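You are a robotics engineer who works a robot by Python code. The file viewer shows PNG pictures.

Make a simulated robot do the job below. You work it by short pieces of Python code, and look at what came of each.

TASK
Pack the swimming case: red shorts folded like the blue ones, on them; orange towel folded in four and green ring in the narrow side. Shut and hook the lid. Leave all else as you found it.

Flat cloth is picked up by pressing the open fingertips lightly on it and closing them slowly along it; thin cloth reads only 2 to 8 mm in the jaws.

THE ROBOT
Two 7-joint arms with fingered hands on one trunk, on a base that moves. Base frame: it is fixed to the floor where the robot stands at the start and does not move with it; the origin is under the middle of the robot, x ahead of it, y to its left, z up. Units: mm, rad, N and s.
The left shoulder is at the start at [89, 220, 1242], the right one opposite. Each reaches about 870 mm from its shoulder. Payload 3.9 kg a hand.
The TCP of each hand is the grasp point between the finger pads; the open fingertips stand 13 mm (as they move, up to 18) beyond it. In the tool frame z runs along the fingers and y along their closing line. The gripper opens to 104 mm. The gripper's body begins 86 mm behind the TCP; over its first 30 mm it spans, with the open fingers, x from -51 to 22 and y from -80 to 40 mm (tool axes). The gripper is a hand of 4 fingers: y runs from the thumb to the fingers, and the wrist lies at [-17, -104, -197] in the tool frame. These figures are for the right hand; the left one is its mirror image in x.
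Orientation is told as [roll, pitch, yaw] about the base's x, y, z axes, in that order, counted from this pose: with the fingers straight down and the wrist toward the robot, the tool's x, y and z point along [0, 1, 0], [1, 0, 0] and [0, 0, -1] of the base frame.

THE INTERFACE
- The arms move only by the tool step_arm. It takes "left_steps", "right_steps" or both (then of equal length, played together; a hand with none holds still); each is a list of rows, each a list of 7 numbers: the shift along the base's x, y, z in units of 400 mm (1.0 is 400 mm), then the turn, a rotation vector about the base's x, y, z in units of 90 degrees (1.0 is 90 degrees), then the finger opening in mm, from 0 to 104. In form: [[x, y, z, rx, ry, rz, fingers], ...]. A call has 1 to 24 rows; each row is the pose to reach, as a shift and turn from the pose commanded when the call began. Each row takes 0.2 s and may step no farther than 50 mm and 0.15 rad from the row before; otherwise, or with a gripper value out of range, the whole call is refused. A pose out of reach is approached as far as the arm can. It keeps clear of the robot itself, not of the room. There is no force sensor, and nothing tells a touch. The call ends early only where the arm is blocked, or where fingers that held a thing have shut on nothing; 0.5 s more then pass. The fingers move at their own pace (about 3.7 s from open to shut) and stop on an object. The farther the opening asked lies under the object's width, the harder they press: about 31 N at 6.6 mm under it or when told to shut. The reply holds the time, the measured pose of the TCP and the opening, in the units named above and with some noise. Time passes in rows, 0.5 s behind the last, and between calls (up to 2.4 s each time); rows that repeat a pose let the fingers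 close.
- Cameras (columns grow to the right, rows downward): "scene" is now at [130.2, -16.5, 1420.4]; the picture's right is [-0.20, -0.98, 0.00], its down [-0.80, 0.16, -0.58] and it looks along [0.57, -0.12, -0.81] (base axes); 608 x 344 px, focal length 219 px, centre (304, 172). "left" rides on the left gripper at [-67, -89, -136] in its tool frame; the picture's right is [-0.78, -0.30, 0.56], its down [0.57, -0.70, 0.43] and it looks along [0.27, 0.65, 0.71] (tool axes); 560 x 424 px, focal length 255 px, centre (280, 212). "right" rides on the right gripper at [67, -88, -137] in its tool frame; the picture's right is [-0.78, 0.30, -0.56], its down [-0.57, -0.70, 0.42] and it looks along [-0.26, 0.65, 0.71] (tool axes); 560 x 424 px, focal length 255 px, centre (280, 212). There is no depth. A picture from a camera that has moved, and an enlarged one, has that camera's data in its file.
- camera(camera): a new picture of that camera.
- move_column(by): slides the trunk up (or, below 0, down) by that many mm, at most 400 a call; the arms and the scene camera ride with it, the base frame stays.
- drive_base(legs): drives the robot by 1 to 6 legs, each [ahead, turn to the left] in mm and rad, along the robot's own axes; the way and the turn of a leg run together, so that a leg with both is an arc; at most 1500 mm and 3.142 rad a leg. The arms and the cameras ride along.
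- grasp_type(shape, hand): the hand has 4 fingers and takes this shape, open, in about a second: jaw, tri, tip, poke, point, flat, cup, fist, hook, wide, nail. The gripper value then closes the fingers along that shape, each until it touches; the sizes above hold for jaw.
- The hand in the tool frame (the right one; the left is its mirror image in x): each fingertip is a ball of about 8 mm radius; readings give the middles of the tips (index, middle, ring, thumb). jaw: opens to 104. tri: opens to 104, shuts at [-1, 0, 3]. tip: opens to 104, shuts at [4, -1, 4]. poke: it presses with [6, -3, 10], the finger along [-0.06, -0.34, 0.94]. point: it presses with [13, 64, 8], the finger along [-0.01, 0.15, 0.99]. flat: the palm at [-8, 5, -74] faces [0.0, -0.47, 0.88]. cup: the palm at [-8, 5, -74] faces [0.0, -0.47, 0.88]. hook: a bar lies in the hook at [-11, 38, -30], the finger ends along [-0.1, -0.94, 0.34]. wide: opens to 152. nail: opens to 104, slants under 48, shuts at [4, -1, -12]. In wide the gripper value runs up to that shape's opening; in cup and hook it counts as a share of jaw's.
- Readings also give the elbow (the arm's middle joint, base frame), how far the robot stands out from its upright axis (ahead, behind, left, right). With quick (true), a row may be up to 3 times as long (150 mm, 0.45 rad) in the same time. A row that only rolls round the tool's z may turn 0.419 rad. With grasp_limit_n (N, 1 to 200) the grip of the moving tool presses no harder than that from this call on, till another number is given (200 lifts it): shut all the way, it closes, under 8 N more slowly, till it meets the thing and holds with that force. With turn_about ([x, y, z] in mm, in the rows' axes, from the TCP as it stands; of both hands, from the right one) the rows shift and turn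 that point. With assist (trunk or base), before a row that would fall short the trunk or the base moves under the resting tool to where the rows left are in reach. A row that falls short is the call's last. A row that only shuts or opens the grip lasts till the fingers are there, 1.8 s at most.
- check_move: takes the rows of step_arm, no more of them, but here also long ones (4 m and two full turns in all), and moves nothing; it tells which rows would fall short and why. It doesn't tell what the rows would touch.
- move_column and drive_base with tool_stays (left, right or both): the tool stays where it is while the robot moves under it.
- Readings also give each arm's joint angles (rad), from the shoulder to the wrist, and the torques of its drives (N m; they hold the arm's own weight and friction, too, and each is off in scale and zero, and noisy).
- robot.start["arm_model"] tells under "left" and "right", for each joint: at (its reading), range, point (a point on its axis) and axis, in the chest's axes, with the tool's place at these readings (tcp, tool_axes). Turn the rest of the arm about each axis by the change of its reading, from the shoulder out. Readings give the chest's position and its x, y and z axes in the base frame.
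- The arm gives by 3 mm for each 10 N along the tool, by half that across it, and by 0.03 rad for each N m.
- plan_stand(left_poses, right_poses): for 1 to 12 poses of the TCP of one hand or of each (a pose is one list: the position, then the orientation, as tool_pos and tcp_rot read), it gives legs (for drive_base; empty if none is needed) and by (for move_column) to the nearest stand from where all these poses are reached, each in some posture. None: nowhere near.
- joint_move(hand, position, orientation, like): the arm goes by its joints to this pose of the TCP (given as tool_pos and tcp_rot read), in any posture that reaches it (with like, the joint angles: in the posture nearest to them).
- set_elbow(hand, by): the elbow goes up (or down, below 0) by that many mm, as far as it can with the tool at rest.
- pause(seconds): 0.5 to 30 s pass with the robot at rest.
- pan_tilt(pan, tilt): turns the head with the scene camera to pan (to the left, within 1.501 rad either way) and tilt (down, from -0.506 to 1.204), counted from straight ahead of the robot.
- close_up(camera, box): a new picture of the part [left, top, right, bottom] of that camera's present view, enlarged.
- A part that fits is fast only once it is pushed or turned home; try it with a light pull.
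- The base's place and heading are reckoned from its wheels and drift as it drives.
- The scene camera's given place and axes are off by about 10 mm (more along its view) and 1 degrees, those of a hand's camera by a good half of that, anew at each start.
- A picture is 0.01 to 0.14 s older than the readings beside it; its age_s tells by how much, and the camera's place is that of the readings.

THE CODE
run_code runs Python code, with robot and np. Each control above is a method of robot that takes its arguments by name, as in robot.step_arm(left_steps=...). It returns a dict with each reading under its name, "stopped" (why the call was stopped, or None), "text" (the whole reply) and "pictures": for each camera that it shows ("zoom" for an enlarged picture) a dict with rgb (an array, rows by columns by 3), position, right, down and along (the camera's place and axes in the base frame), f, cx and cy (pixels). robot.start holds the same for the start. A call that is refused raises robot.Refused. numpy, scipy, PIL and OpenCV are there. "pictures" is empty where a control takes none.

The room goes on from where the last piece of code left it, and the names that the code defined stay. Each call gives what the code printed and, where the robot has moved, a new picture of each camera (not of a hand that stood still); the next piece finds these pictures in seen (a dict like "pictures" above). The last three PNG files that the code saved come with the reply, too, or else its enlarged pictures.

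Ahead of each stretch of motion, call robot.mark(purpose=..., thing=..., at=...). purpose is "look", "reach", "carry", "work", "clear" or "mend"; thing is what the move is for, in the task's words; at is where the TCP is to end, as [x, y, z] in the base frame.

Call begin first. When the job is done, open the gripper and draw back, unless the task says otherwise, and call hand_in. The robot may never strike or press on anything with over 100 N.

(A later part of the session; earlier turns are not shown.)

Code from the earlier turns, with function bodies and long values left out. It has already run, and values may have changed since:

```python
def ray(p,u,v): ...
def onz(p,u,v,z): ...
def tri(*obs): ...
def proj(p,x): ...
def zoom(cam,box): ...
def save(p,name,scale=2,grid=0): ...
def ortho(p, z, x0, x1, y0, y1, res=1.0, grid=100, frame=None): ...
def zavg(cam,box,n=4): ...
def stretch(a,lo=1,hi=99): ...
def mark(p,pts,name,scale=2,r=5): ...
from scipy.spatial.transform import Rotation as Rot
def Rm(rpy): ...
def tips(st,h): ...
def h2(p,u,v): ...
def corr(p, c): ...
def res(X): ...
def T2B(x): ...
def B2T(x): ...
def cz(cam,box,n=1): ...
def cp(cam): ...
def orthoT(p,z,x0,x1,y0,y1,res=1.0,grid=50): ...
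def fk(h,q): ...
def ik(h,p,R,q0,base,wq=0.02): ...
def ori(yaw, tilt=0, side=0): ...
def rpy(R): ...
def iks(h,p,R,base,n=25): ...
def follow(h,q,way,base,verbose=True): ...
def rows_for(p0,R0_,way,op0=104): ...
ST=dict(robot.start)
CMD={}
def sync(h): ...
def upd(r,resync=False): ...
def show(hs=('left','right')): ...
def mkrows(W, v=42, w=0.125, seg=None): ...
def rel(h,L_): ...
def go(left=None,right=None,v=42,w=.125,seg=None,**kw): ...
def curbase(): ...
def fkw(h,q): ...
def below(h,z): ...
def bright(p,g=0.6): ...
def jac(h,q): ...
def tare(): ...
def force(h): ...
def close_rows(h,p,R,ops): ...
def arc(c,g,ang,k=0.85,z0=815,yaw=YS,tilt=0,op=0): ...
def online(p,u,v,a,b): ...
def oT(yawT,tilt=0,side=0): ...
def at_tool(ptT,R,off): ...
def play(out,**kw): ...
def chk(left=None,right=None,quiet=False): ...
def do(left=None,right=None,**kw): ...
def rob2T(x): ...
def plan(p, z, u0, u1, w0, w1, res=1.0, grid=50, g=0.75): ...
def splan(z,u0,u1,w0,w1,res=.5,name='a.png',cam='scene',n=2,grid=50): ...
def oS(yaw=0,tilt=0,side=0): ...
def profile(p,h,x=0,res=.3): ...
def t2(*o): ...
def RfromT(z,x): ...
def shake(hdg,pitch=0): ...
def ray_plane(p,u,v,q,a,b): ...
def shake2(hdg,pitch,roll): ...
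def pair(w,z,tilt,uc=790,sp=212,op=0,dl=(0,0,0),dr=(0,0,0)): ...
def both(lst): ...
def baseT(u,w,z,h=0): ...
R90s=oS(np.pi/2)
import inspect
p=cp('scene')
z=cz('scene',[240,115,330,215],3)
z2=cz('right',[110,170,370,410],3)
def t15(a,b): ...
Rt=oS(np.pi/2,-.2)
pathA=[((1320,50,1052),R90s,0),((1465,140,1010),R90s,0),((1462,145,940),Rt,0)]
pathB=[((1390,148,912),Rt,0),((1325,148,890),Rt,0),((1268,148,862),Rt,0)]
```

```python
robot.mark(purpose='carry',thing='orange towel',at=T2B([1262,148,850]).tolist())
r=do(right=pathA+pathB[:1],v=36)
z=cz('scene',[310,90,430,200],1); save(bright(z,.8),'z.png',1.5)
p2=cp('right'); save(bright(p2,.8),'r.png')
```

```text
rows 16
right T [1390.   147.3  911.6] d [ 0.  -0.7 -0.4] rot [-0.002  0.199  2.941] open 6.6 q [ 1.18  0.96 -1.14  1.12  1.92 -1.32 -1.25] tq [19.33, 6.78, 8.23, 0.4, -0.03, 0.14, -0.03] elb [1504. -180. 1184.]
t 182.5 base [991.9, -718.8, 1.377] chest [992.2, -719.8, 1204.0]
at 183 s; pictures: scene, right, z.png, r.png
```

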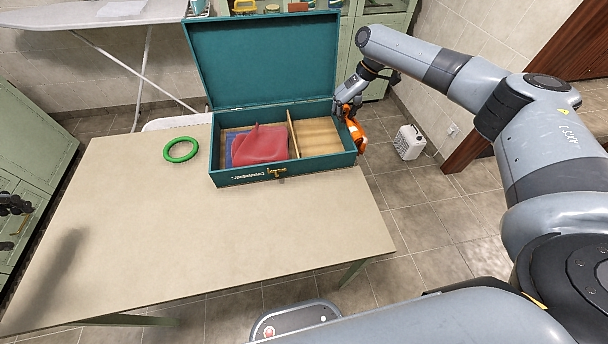

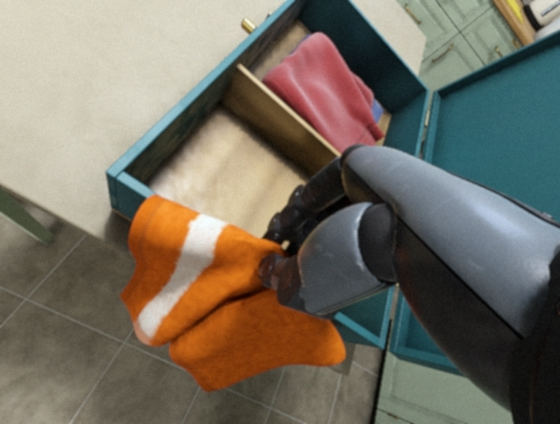

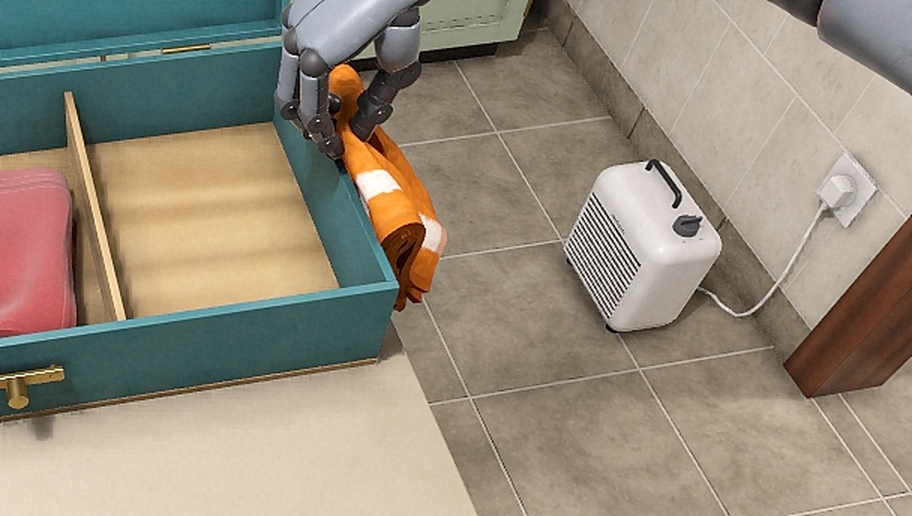

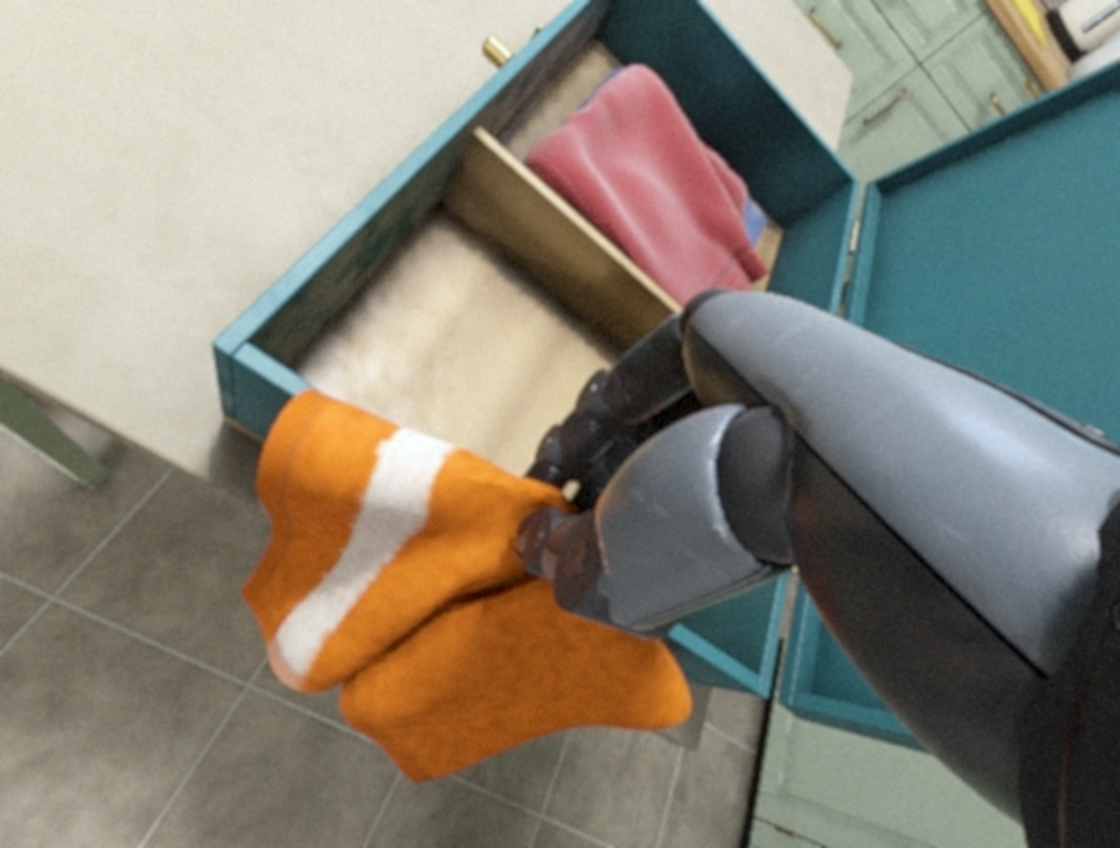

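```python
r=do(right=[((1350,150,903),Rt,0),((1312,152,888),Rt,0)],v=20)
z=cz('scene',[280,90,390,180],1); save(bright(z,.8),'z.png',1.5)
p2=cp('right'); save(bright(p2,.8),'r.png')
```

```text
rows 6
right T [1311.2  151.9  887.5] d [-0.8 -0.1 -0.5] rot [-0.003  0.199  2.941] open 5.8 q [ 1.2   0.83 -1.2   1.14  1.87 -1.23 -1.13] tq [19.5, 6.52, 7.9, 0.94, -0.18, 0.25, -0.02] elb [1473. -163. 1171.]
t 185.2 base [991.9, -718.8, 1.377] chest [992.0, -719.7, 1203.2]
at 186 s; pictures: scene, right, z.png, r.png
```

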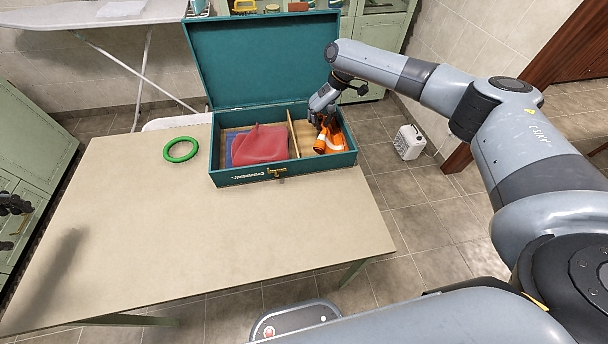

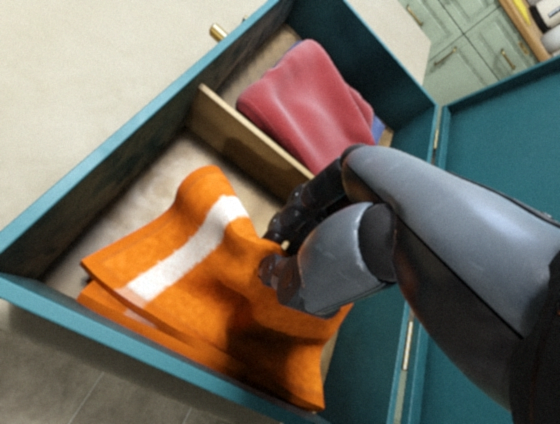

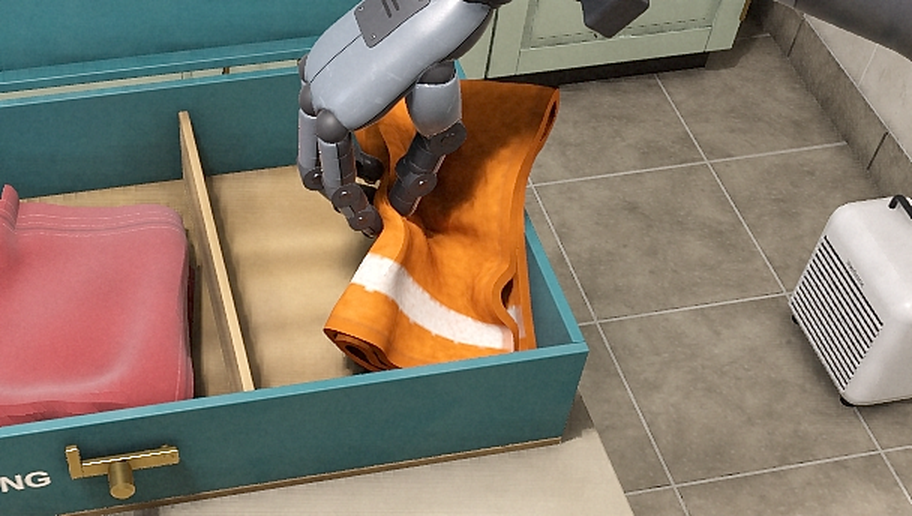

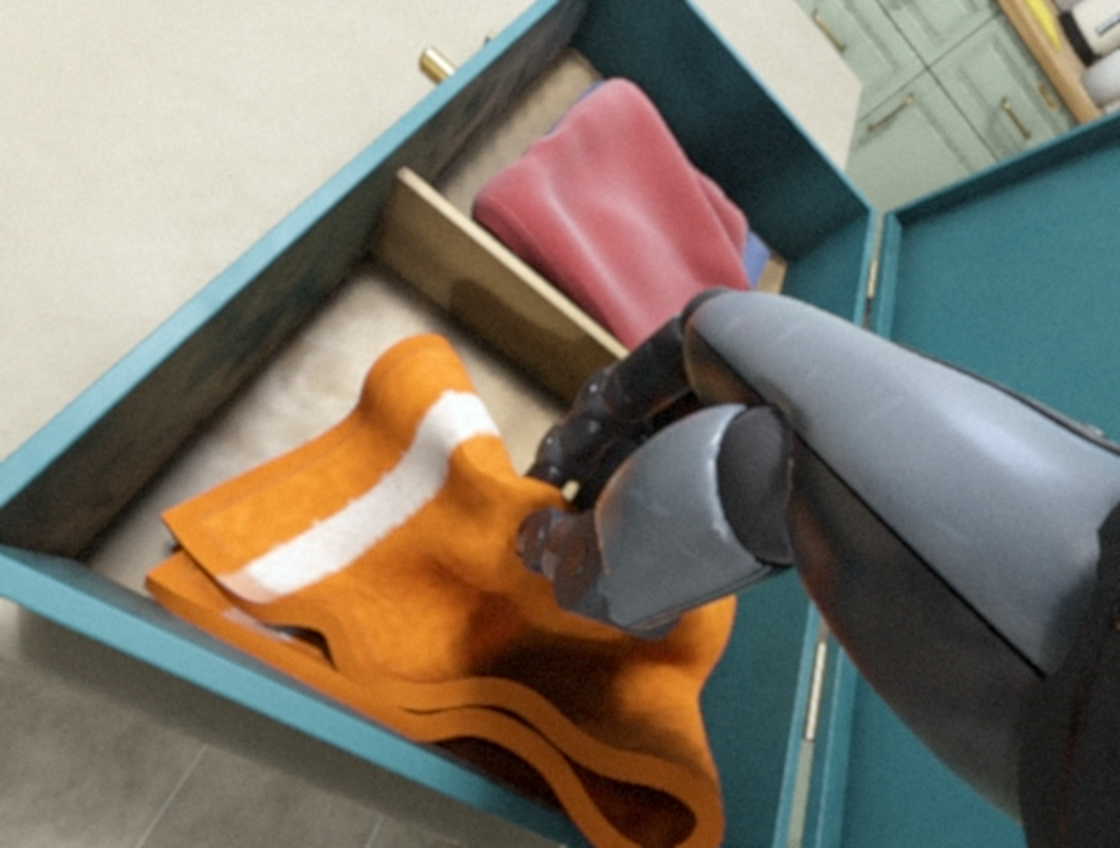

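```python
r=do(right=[((1266,152,872),Rt,0)],v=16)
z=cz('scene',[280,100,370,170],1); save(bright(z,.8),'z.png',1.5)
p2=cp('right'); save(bright(p2,.8),'r.png')
```

```text
rows 4
right T [1265.1  151.5  871.7] d [-0.9 -0.5 -0.3] rot [-0.003  0.2    2.941] open 5.8 q [ 1.22  0.75 -1.23  1.13  1.84 -1.17 -1.06] tq [19.85, 6.02, 7.69, 0.89, -0.26, 0.34, 0.04] elb [1451. -153. 1165.]
t 187.6 base [991.9, -718.8, 1.377] chest [991.4, -719.5, 1204.3]
at 188 s; pictures: scene, right, z.png, r.png
```

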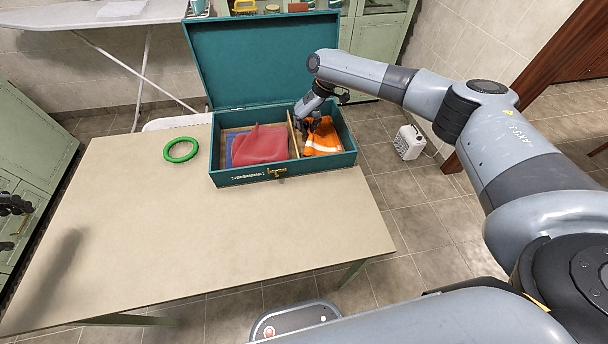

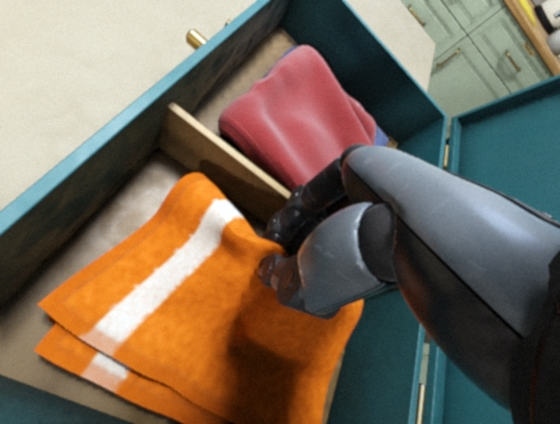

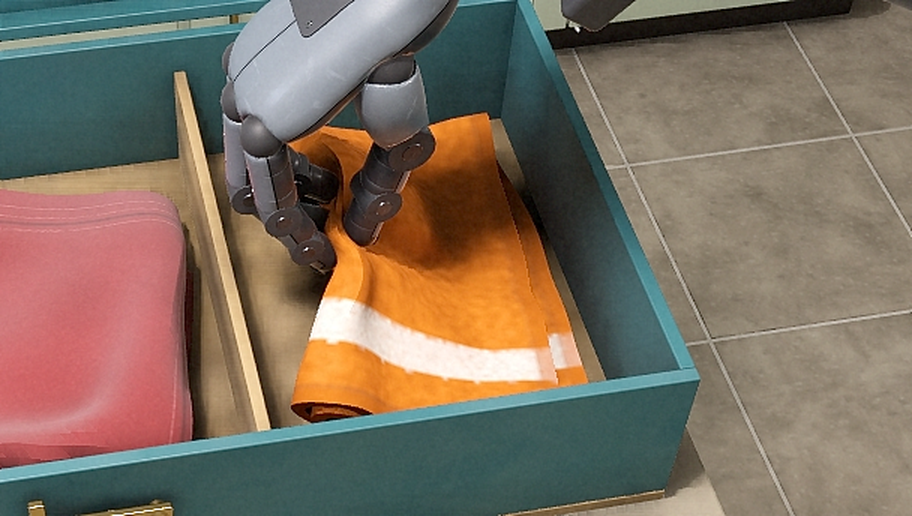

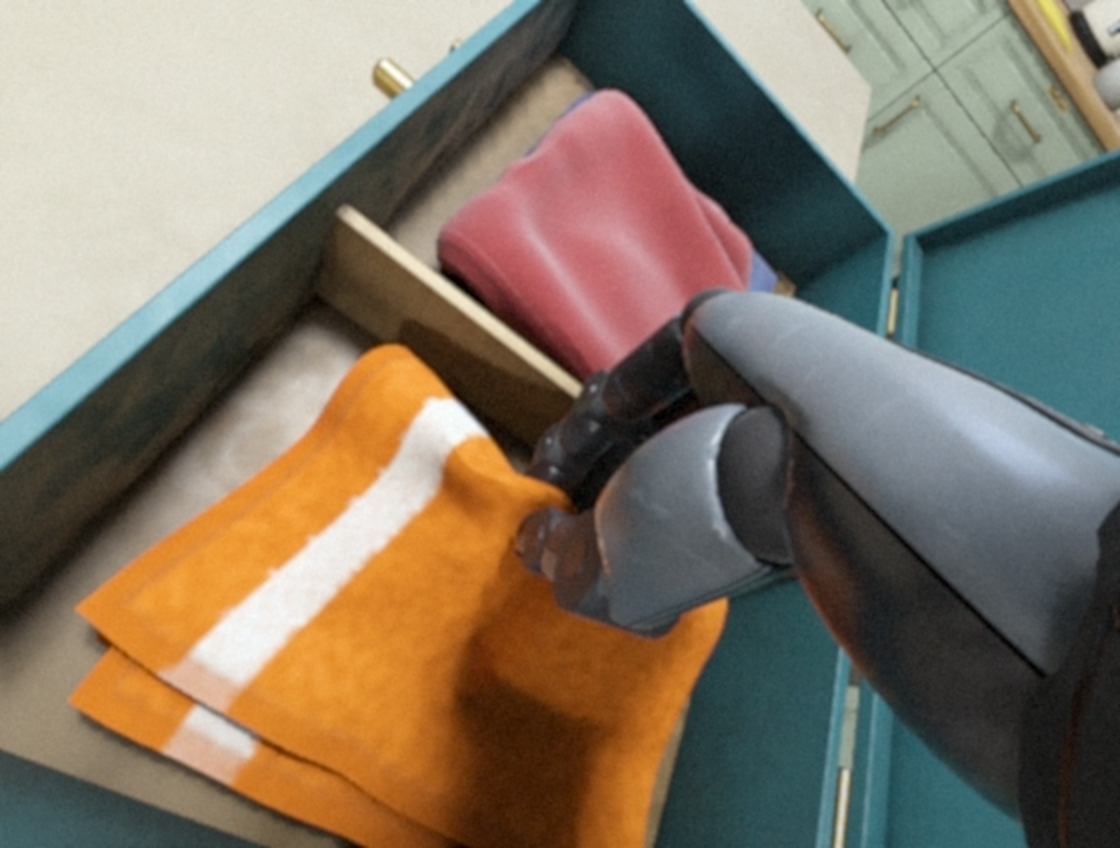

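```python
z=cz('scene',[300,135,350,165],3); save(bright(z,.6),'z.png',1.5)
z2=cz('right',[20,150,260,424],3); save(bright(z2,.7),'z2.png',1.8)
for nm,(u_,v_) in dict(top=(77,607),second=(70,703)).items():
    print(nm,[B2T(onz(p2,u_/2,v_/2,zz)).round() for zz in (810,820,830)])
```

```text
top [array([1348.,   47.,  810.]), array([1346.,   49.,  820.]), array([1345.,   51.,  830.])]
second [array([1369.,   63.,  810.]), array([1367.,   64.,  820.]), array([1364.,   65.,  830.])]
at 188 s; pictures: z.png, z2.png
```

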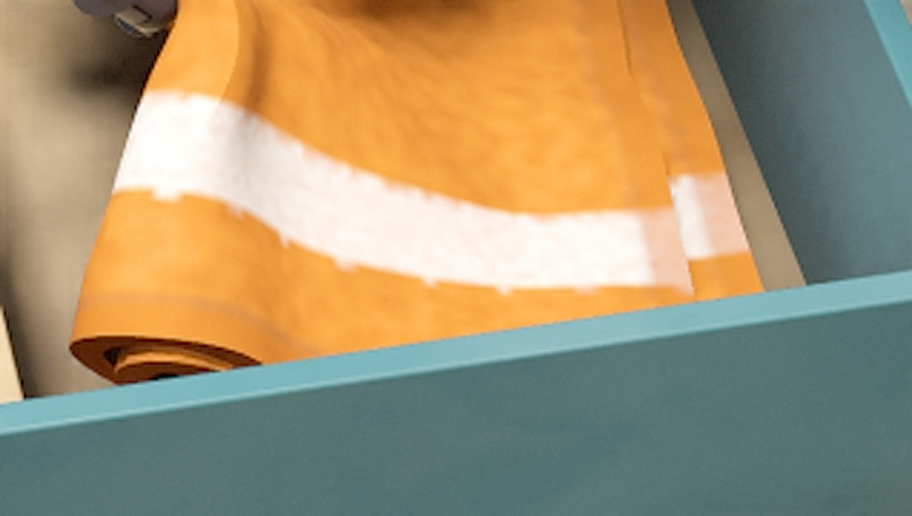

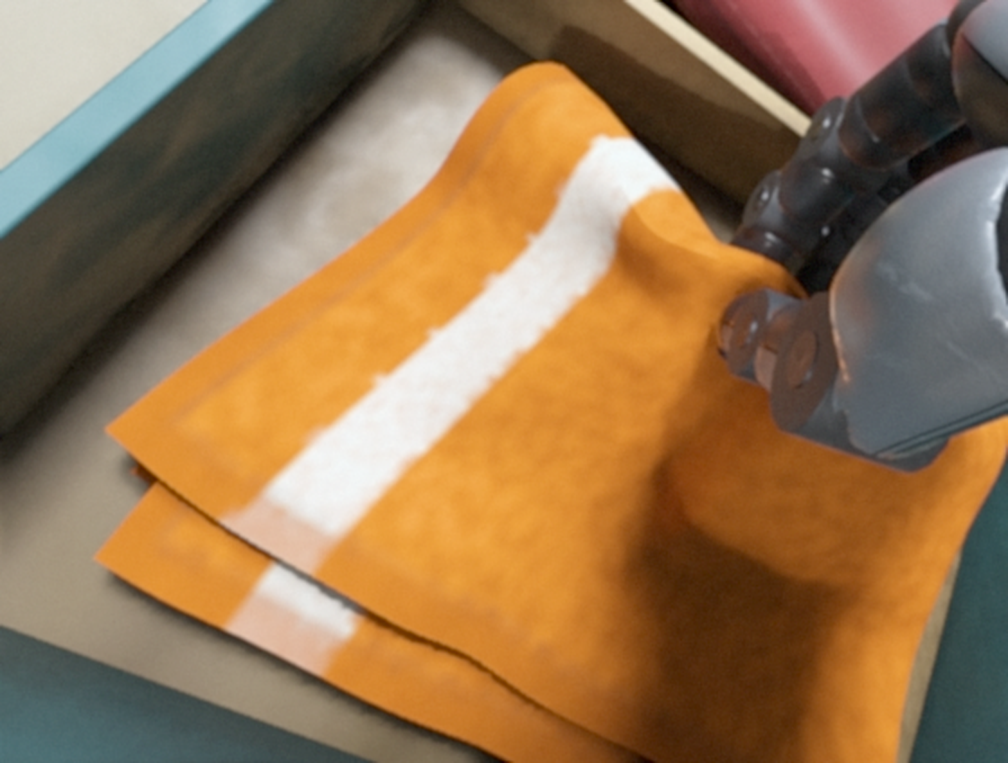

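```python
R0=oS(np.pi/2,0)
r=do(right=[((1256,153,845),R0,0)],v=14,w=.1)
robot.mark(purpose='clear',thing='orange towel',at=T2B([1256,153,885]).tolist())
r=go(right=[((1256,153,845),R0,26),((1256,153,885),R0,26)],seg=[2,3])
z=cz('scene',[280,100,370,170],1); save(bright(z,.8),'z.png',1.5)
p2=cp('right'); save(bright(p2,.8),'r.png')
```

```text
rows 3
ENDED EARLY time_s: 188.9
left_tool_pos: [567.5, -217.7, 964.9]
left_tcp_rot: [0.004, -0.103, 1.367]
left_opening: 55.8
left_shape: jaw
left_fingertips: [[-9.0, 36.0, 3.7], [11.4, 35.6, 4.5], [33.0, 35.7, 0.8], [-0.9, -37.2, 3.1]]
left_joint angles: [1.37, 2.32, -2.044, 1.951, -0.761, 0.295, 2.344]
left_joint torques: [1.55, 3.07, 9.41, -0.44, 0.61, -0.34, -0.27]
left_elbow: [521.8, -641.8, 1306.9]
right_tool_pos: [1261.2, -102.6, 844.3]
right_tcp_rot: [0.0, -0.002, 2.936]
right_opening: 5.4
right_shape: jaw
right_fingertips: [[8.1, 14.9, 5.0], [-10.9, 13.5, 4.7], [-29.4, 6.6, 0.3], [2.9, -2.8, 0.2]]
right_joint angles: [1.114, 0.7, -1.11, 1.0, 1.96, -1.148, -1.255]
right_joint torques: [20.55, 5.93, 6.81, 1.63, -0.02, 0.31, 0.07]
right_elbow: [1387.1, -446.9, 1136.0]
right joints allow a turn about the tool's z of: [0.698, -0.349]
trunk travel left (down, up): [-657.0, 283.0]
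robot x, y, heading: [991.9, -718.8, 1.377]
stands out: [720.0, 240.0, 630.0, 410.0]
chest position: [991.8, -719.4, 1204.3]
chest axes: [[0.188, 0.9822, -0.0003], [-0.9822, 0.188, -0.0001], [0.0, 0.0003, 1.0]]
head pan, tilt: [-0.204, 0.948]
right T [1256.1  152.5  844.3] d [0. 0. 0.] rot [ 0.    -0.002  2.936] open 5.4 q [ 1.11  0.7  -1.11  1.    1.96 -1.15 -1.25] tq [20.55, 5.93, 6.81, 1.63, -0.02, 0.31, 0.07] elb [1449. -160. 1136.]
t 188.9 base [991.9, -718.8, 1.377] chest [991.8, -719.4, 1204.3]
rows 5
Traceback (most recent call last):
  File "code104", line 4, in <module>
    r=go(right=[((1256,153,845),R0,26),((1256,153,885),R0,26)],seg=[2,3])
  File "code12", line 59, in go
    r=play(out,**kw);show(list(W));return r
  File "code36", line 7, in play
    r=upd(robot.step_arm(**a,**kw));off=False
          ~~~~~~~~~~~~~~^^^^^^^^^^
Refused: row 1 steps farther than a row can; nothing moved
at 189 s; pictures: scene, right
```

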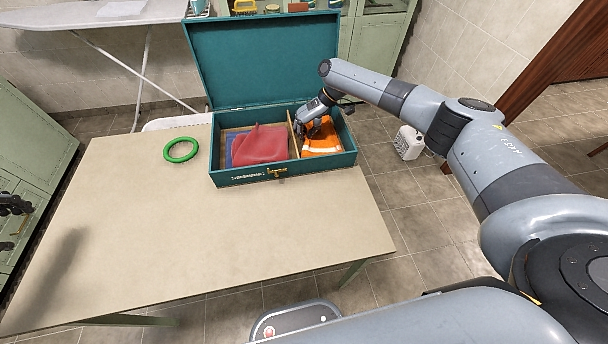

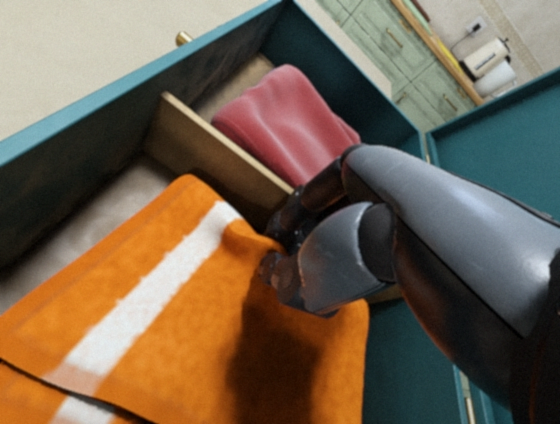

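```python
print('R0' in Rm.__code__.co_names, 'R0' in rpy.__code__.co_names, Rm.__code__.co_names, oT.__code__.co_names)
R0=np.array([[0,1,0],[1,0,0],[0,0,-1.]])
print(np.abs(oS(np.pi/2)-R90s).max(), Rot.from_matrix(Rm(ST['right_tcp_rot'])@R90s.T).magnitude())
CMD['right']=[T2B([1256,153,845]),R90s,0]
show()
z=cz('scene',[280,100,370,170],1); save(bright(z,.8),'z.png',1.5)
```

```text
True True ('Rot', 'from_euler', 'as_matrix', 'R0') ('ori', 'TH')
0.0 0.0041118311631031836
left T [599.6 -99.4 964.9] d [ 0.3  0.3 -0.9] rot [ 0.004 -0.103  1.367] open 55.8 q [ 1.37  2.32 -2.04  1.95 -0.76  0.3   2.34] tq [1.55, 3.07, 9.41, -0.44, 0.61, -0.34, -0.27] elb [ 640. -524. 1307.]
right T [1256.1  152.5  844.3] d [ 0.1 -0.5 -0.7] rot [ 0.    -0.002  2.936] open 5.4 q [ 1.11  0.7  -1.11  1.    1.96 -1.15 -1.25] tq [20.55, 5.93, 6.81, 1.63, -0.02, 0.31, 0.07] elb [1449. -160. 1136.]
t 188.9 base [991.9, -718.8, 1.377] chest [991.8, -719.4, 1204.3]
at 189 s; pictures: z.png
```

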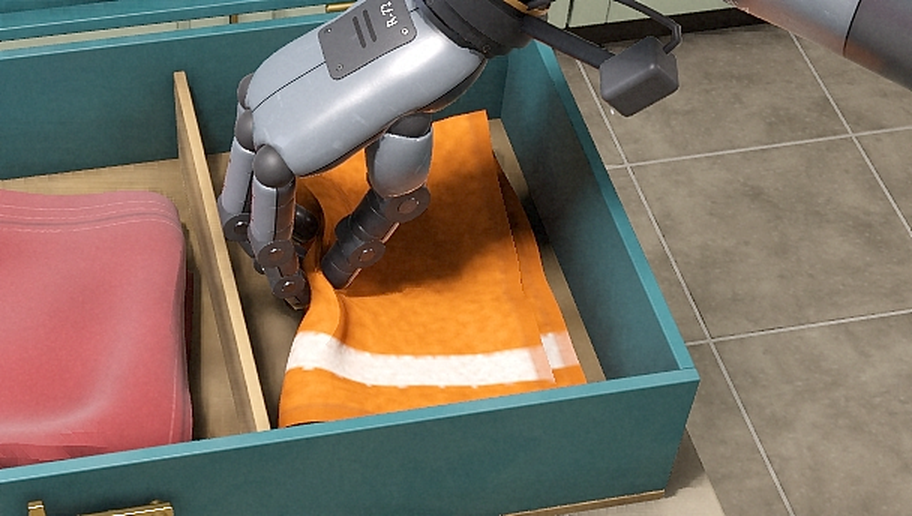

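```python
robot.mark(purpose='clear',thing='orange towel',at=T2B([1258,153,890]).tolist())
r=go(right=[((1256,153,845),R90s,28),((1260,153,890),R90s,28)],seg=[2,3])
z=cz('scene',[280,100,370,170],1); save(bright(z,.8),'z.png',1.5)
p2=cp('right'); save(bright(p2,.8),'r.png')
```

```text
rows 5
right T [1259.4  153.   889.5] d [-0.6 -0.  -0.5] rot [-0.002 -0.002  2.943] open 28.0 q [ 1.17  0.78 -1.12  1.1   2.   -1.18 -1.2 ] tq [19.45, 5.32, 7.87, 1.07, 0.05, 0.15, -0.03] elb [1464. -161. 1158.]
t 191.1 base [991.9, -718.8, 1.377] chest [991.5, -719.5, 1203.7]
at 191 s; pictures: scene, right, z.png, r.png
```

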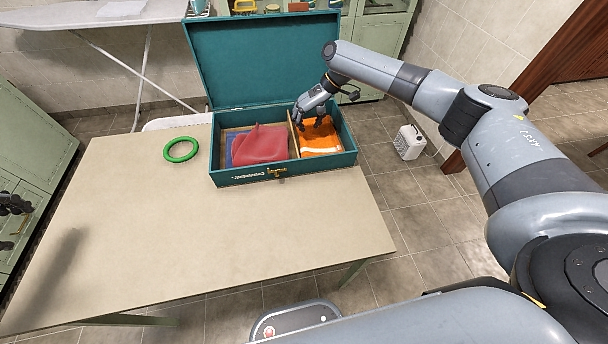

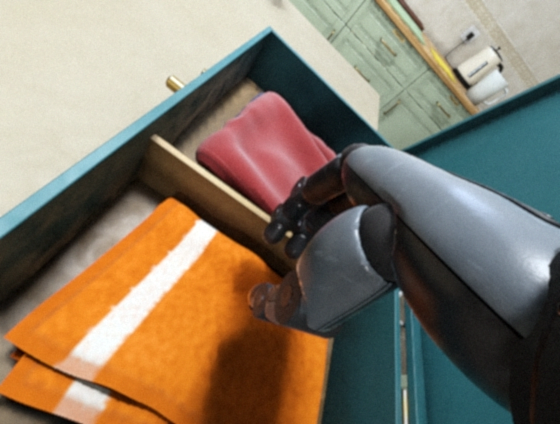

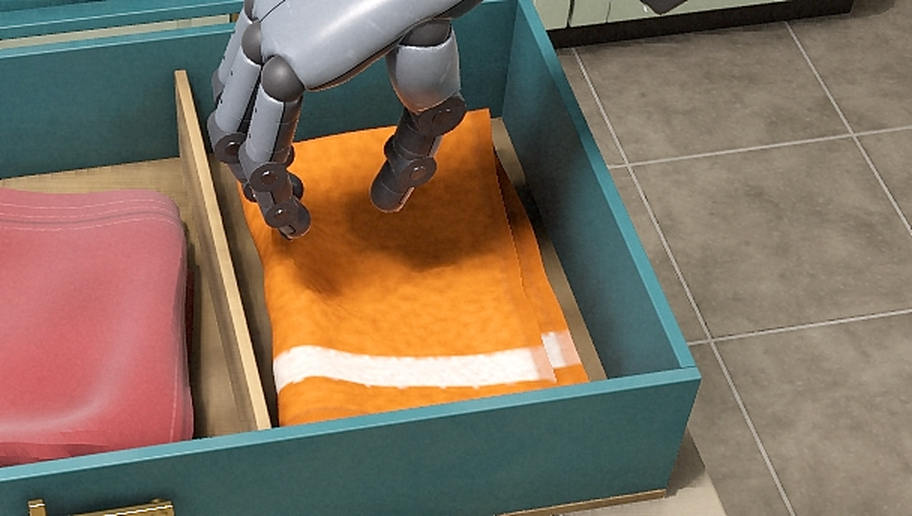

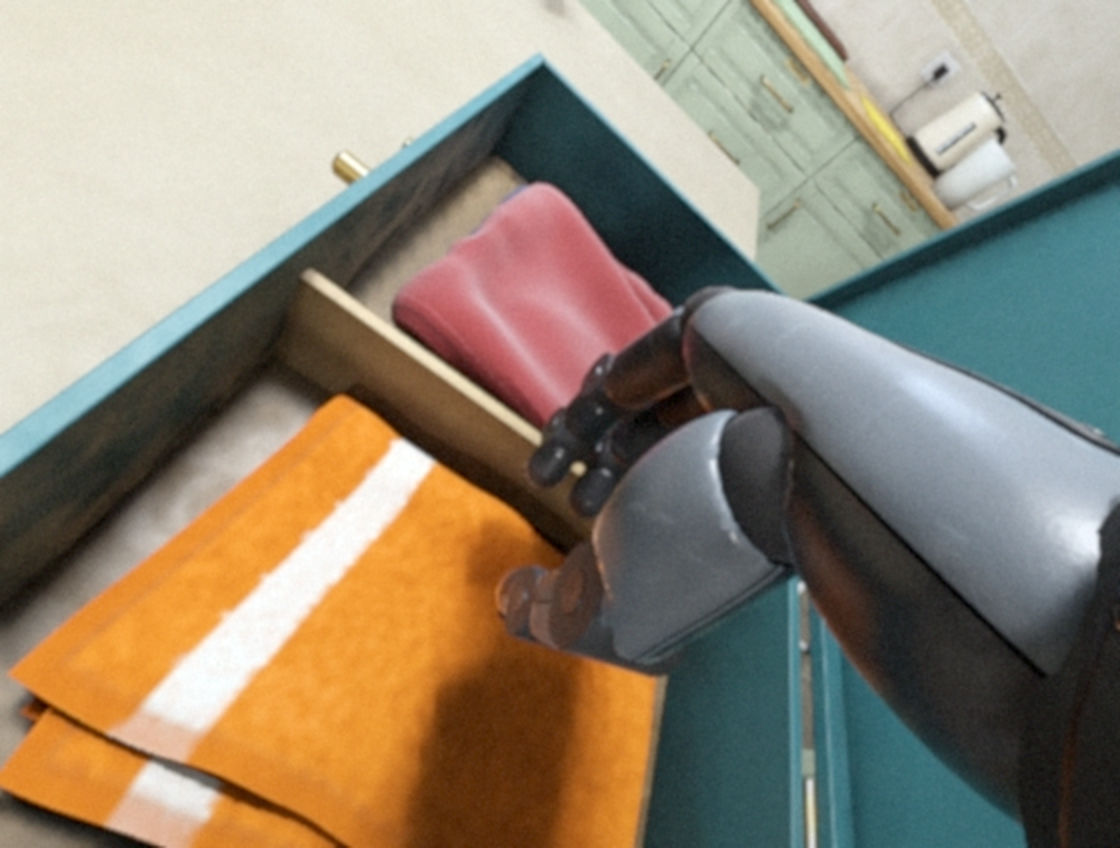

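```python
zs=cz('scene',[155,128,207,172],3); save(zs,'zs.png',1.5)
zl=cz('left',[345,48,445,128],3); save(zl,'zl.png',1.5)
zt=cz('scene',[255,0,345,40],3); save(bright(zt,.7),'zt.png',2)
def ringfit(ps):
    from scipy.optimize import least_squares
    import cv2
    obs=[]
    for p in ps:
        a=p['rgb'].astype(int);m=((a[...,1]-a[...,0]>35)&(a[...,1]-a[...,2]>25)).astype(np.uint8)
        m=cv2.morphologyEx(m,cv2.MORPH_CLOSE,np.ones((5,5),np.uint8))
        cs,_=cv2.findContours(m,cv2.RETR_LIST,cv2.CHAIN_APPROX_NONE);cs=sorted(cs,key=len)[-2:]
        pts=np.vstack([c[::8,0] for c in cs])+.5
        d=np.array(p['along'])[None]+((pts[:,:1]-p['cx'])*np.array(p['right'])[None]+(pts[:,1:]-p['cy'])*np.array(p['down'])[None])/p['f']
        d/=np.linalg.norm(d,axis=1)[:,None];obs.append((B2T(np.array(p['position'])),np.array([B2T(x) for x in d])))
    th=np.linspace(0,2*np.pi,720)
    def f(x):
        C=np.c_[x[0]+x[2]*np.cos(th),x[1]+x[2]*np.sin(th),np.full_like(th,799.5+x[3])];o=[]
        for c,d in obs:
            V=C-c;t=d@V.T;D=np.sqrt(np.maximum((V**2).sum(1)[None]-t**2,0));o.append(D.min(1)-x[3])
        return np.concatenate(o)
    s=least_squares(f,[813,210,50,9],loss='soft_l1');return s.x.round(1),np.std(s.fun).round(2)
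print(ringfit([zs]),ringfit([zl]))
```

```text
(array([814.6, 215.4,  51.2,   7.7]), np.float64(0.43)) (array([818.5, 214.1,  51.3,   7.6]), np.float64(0.58))
at 191 s; pictures: zs.png, zl.png, zt.png
```

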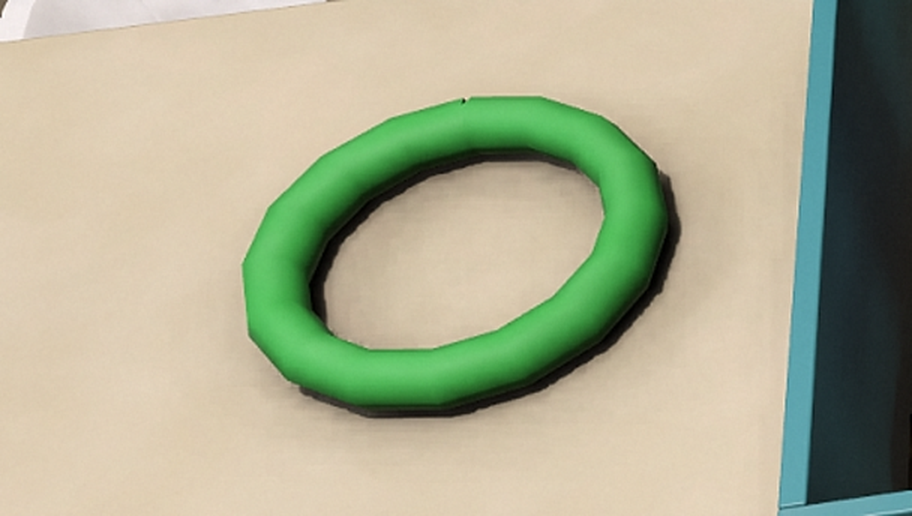

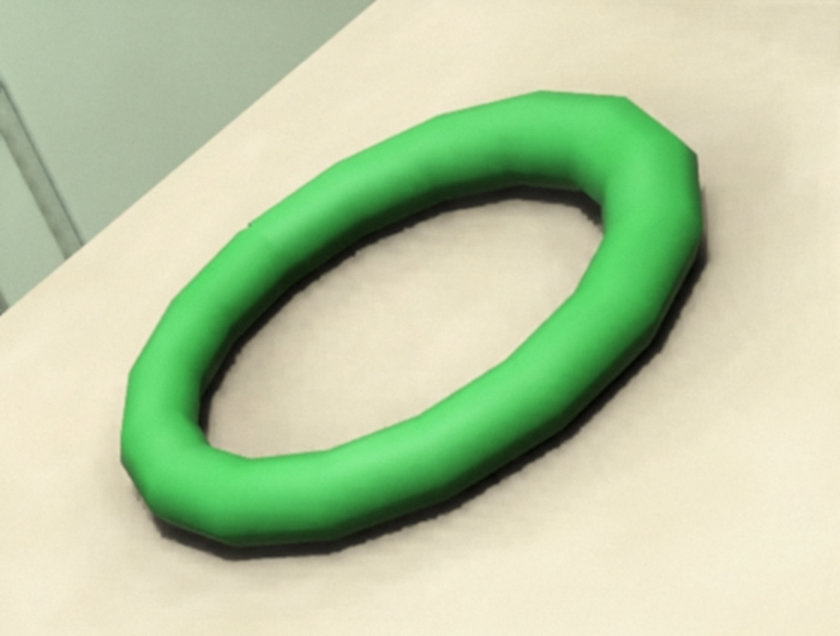

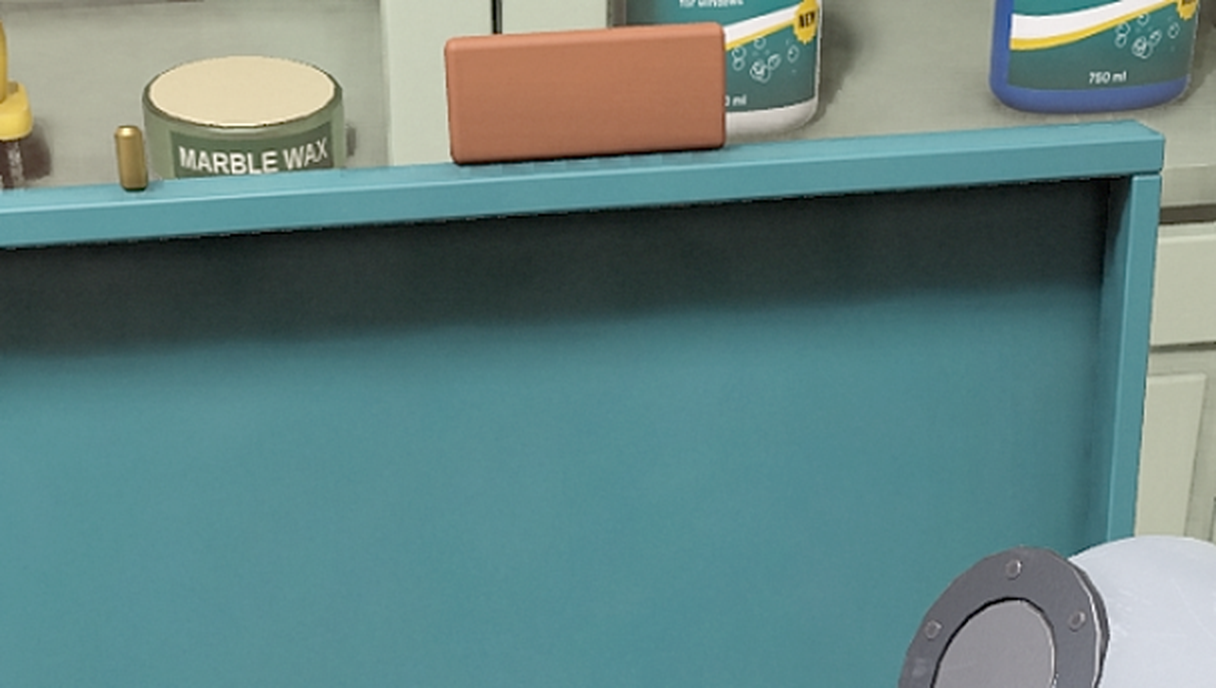

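```python
print({k:v for k,v in robot.start.items() if 'stand' in k})
RC=np.array([817,215.])
def ydir(y): return np.array([-np.sin(y),np.cos(y)])
for side in (1,-1):
  for y0,y1 in ((-.1,-.6),(-.3,-.9),(-.5,-1.2)):
    g=np.r_[RC+side*51.3*ydir(y0),812];pl=np.r_[np.array([1300,160])+side*51.3*ydir(y1),840]
    print(side,y0,y1,g.round(),pl.round())
    chk(left=[(g+[0,0,60],oS(y0),40),(g,oS(y0),40),(g+[0,0,130],oS(y0),40),(pl+[0,0,100],oS(y1),40),(pl,oS(y1),40)])
for tl in (-.1,0,.15,.3,.45):
    print('tab',tl);chk(right=[((1400,100,1120),oS(.6,.3),30),((1267,372,1160),oS(0,tl),30)])
print(B2T(onz(p,600/2,600/2,0)).round(),B2T(onz(p,600/2,600/2,250)).round())
am=robot.start['arm_model']['right'];print(am)
```

```text
{'stands out': [700.0, 240.0, 440.0, 580.0]}
1 -0.1 -0.6 [822. 266. 812.] [1329.  202.  840.]
42 rows; ['left hand would fall short: row 21, 22, 23, 24 (row 21: the arm is stretched; short by 8.0 mm and 0.0 rad; no clear posture reaches the last pose from here; it does with the base 200.0 mm ahead and 0.0 to the left; with assist the robot looks for a place from which the rows are in reach)']
1 -0.3 -0.9 [832. 264. 812.] [1340.  192.  840.]
42 rows; ['left hand would fall short: row 21, 22, 23, 24 (row 21: the arm is stretched; short by 20.0 mm and 0.017 rad; no clear posture reaches the last pose from here; it does with the base 200.0 mm ahead and 0.0 to the left; with assist the robot looks for a place from which the rows are in reach)']
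1 -0.5 -1.2 [842. 260. 812.] [1348.  179.  840.]
42 rows; ['left hand would fall short: row 21, 22, 23, 24 (row 21: the arm is stretched; short by 44.0 mm and 0.07 rad; no clear posture reaches the last pose from here; it does with the base 200.0 mm ahead and 0.0 to the left; with assist the robot looks for a place from which the rows are in reach)']
-1 -0.1 -0.6 [812. 164. 812.] [1271.  118.  840.]
37 rows; ['every row is in reach']
-1 -0.3 -0.9 [802. 166. 812.] [1260.  128.  840.]
36 rows; ['every row is in reach']
-1 -0.5 -1.2 [792. 170. 812.] [1252.  141.  840.]
37 rows; ['every row is in reach']
tab -0.1
20 rows; ['right hand would fall short: row 19, 20 (row 19: the arm is stretched; short by 24.0 mm and 0.035 rad; no clear posture reaches the last pose from here; it does with the base 200.0 mm ahead and 0.0 to the left; with assist the robot looks for a place from which the rows are in reach)']
tab 0
20 rows; ['right hand would fall short: row 19, 20 (row 19: the arm is stretched; short by 6.0 mm and 0.0 rad; no clear posture reaches the last pose from here; it does with the base 100.0 mm ahead and 0.0 to the left; with assist the robot looks for a place from which the rows are in reach)']
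tab 0.15
20 rows; ['right hand would fall short: row 20 (row 20: the arm is stretched; short by 21.0 mm and 0.017 rad; no clear posture reaches the last pose from here; it does with the base 100.0 mm ahead and 0.0 to the left; it does with the tool turned by [0.506, -0.105, 0.0] rad about the base axes; with assist the robot looks for a place from which the rows are in reach)']
tab 0.3
20 rows; ['every row is in reach']
tab 0.45
20 rows; ['every row is in reach']
[1154. -249.    0.] [1150. -272.  250.]
{'at': [-0.67021, 1.75196, 0.10838, 2.50926, 0.52098, -0.7929, 1.33937], 'range': [[-1.15192, 2.96706], [-0.40143, 2.56563], [-2.56563, 2.56563], [0.03491, 2.51327], [-2.86234, 2.86234], [-2.00713, 2.00713], [-3.00197, 3.00197]], 'point': [[69.8, -153.4, 0.1], [57.0, -221.6, 4.3], [50.7, -306.3, 22.1], [61.0, -508.9, 48.5], [141.0, -455.3, -10.7], [318.4, -310.7, -82.2], [351.4, -311.1, -126.2]], 'axis': [[0.0, -0.9553, 0.2956], [-0.7838, 0.1836, 0.5933], [-0.0736, -0.976, 0.2048], [0.5283, 0.136, 0.8381], [0.5593, 0.6869, -0.464], [0.7761, -0.2373, 0.5842], [0.6, -0.0074, -0.8]], 'slides': [False, False, False, False, False, False, False], 'tcp': [422.6, -295.3, -279.0], 'tool_axes': [[0.0109, 0.9999, -0.001], [0.9999, -0.0109, -0.0023], [-0.0023, -0.001, -1.0]]}
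at 191 s; pictures: scene
```

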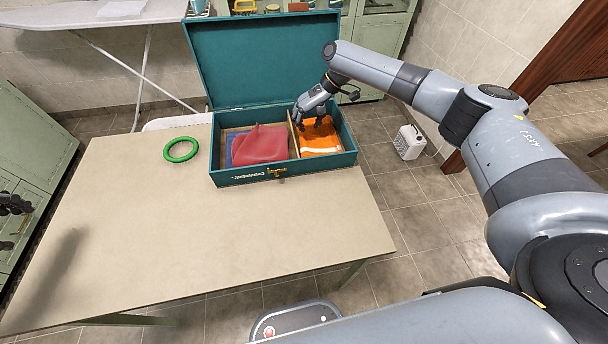

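```python
def xdir(y): return np.array([np.cos(y),np.sin(y)])
Y0=-.25
G=RC-12*xdir(Y0)-46*ydir(Y0);print(G)
robot.mark(purpose='reach',thing='green ring',at=T2B([*G,811]).tolist())
Lw=[((700,30,945),oS(-.12,.05),40),((*G,865),oS(Y0),40)]
Rw=[((1325,135,1010),oS(1.15,.1),28),((1450,110,1110),oS(.6,.3),28)]
r=do(left=Lw,right=Rw)
pl_=cp('left');save(pl_,'l.png');pr=cp('right');save(pr,'r.png')
zl=cz('left',[200,150,480,424],2);print(ringfit([zl]))
```

```text
[793.992 173.399]
rows 9
left T [795.1 172.9 864.1] d [ 1.1 -0.5 -0.9] rot [-0.002  0.004  1.121] open 40.6 q [ 1.36  1.15 -1.93  1.16 -0.89  0.35  2.8 ] tq [16.37, 6.1, 8.36, -1.89, 0.52, -0.54, -0.25] elb [ 688. -218. 1227.]
right T [1450.2  110.1 1109.2] d [ 0.2  0.1 -0.8] rot [ 0.   -0.3   1.97] open 28.0 q [ 1.03  1.77 -0.96  1.88  2.08 -0.62 -0.32] tq [12.01, 7.61, 9.34, -2.15, -0.46, 0.87, 0.06] elb [1611. -358. 1286.]
t 194.2 base [991.9, -718.8, 1.377] chest [992.1, -719.7, 1203.6]
(array([815.7, 210.5,  50.7,   7.3]), np.float64(1.95))
at 194 s; pictures: scene, right, left, l.png, r.png
```

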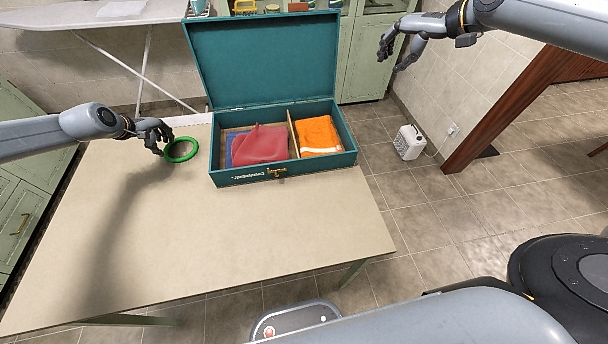

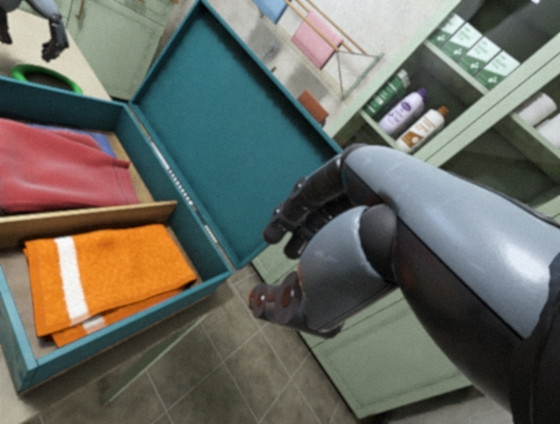

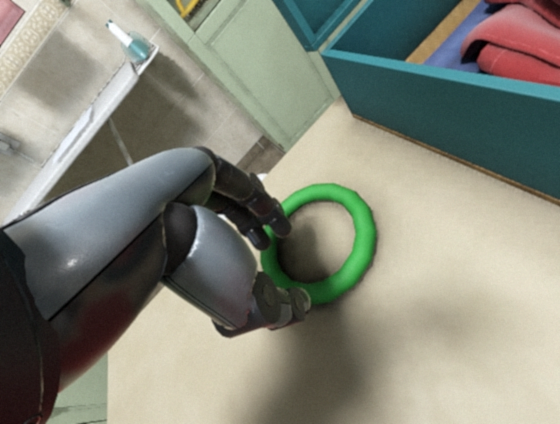

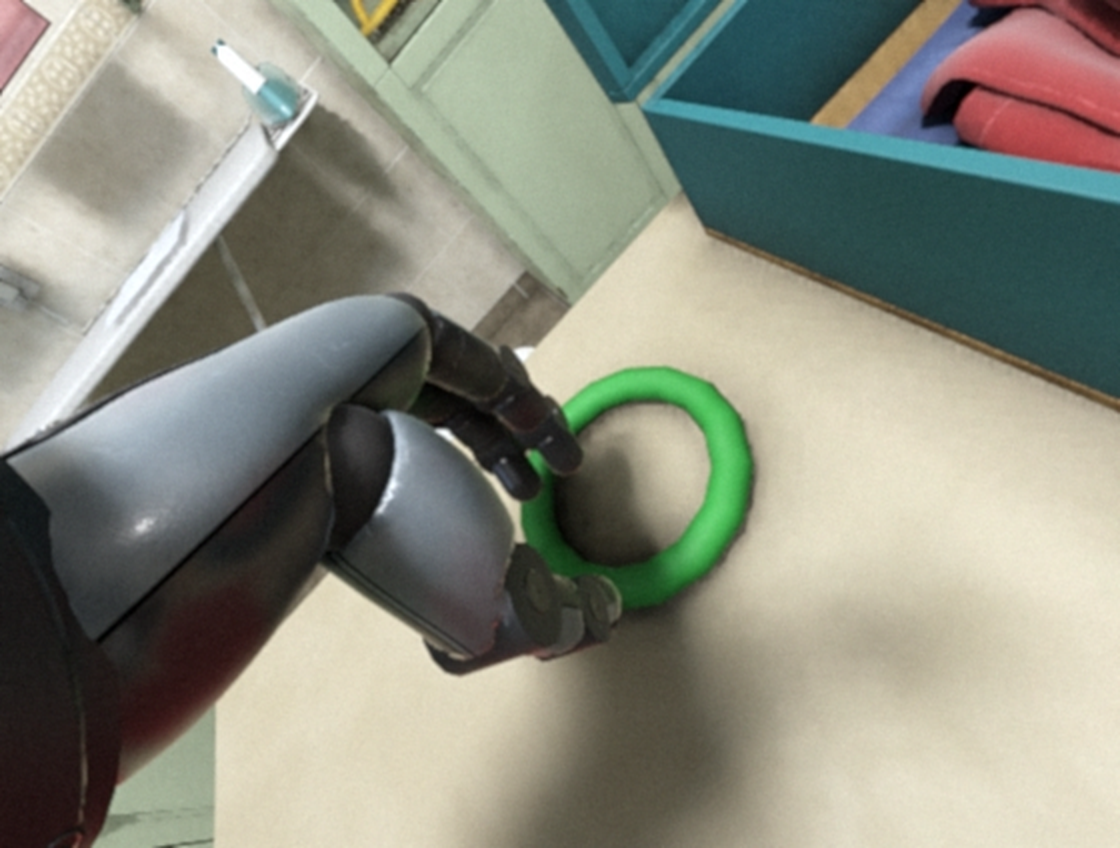

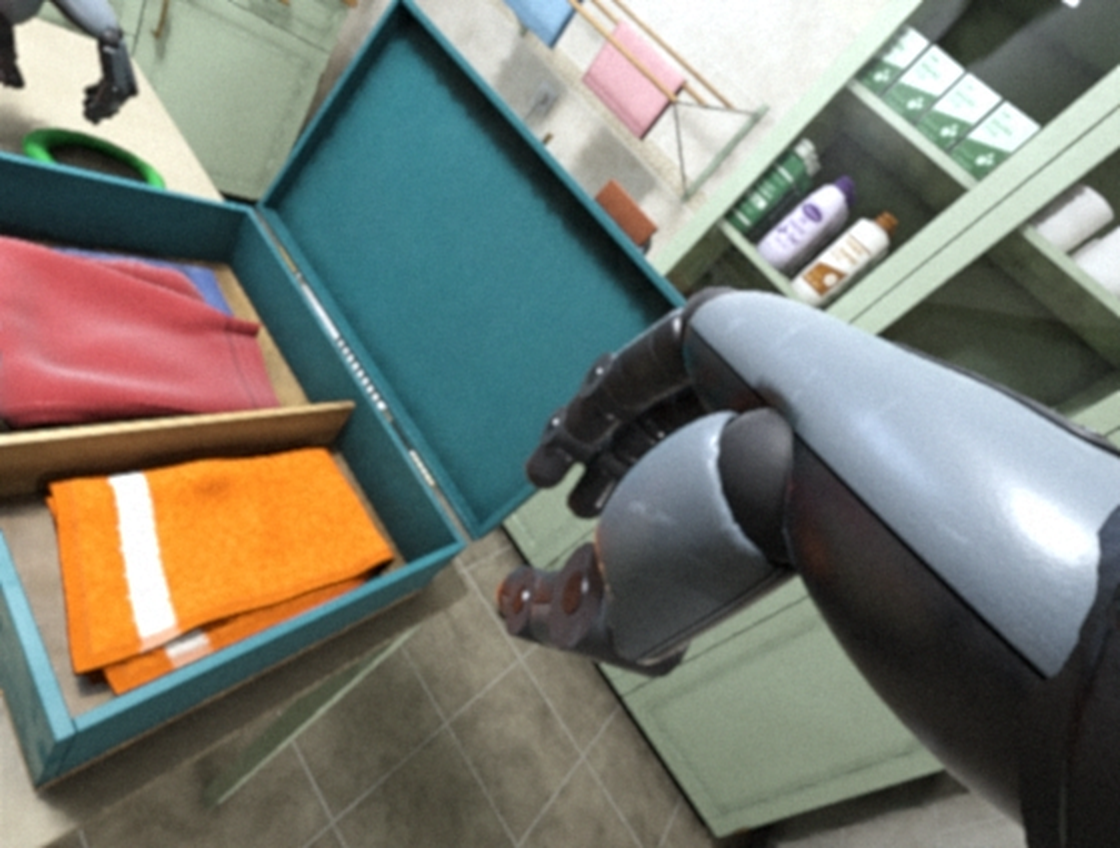

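```python
za=cz('scene',[205,95,365,195],3);save(bright(za,.8),'za.png',2)
zr=cz('right',[255,55,355,160],3);save(bright(zr,.7),'zr.png',2)
zt=cz('scene',[255,0,345,40],3); save(bright(zt,.7),'zt.png',2)
```

```text
at 194 s; pictures: za.png, zr.png, zt.png
```

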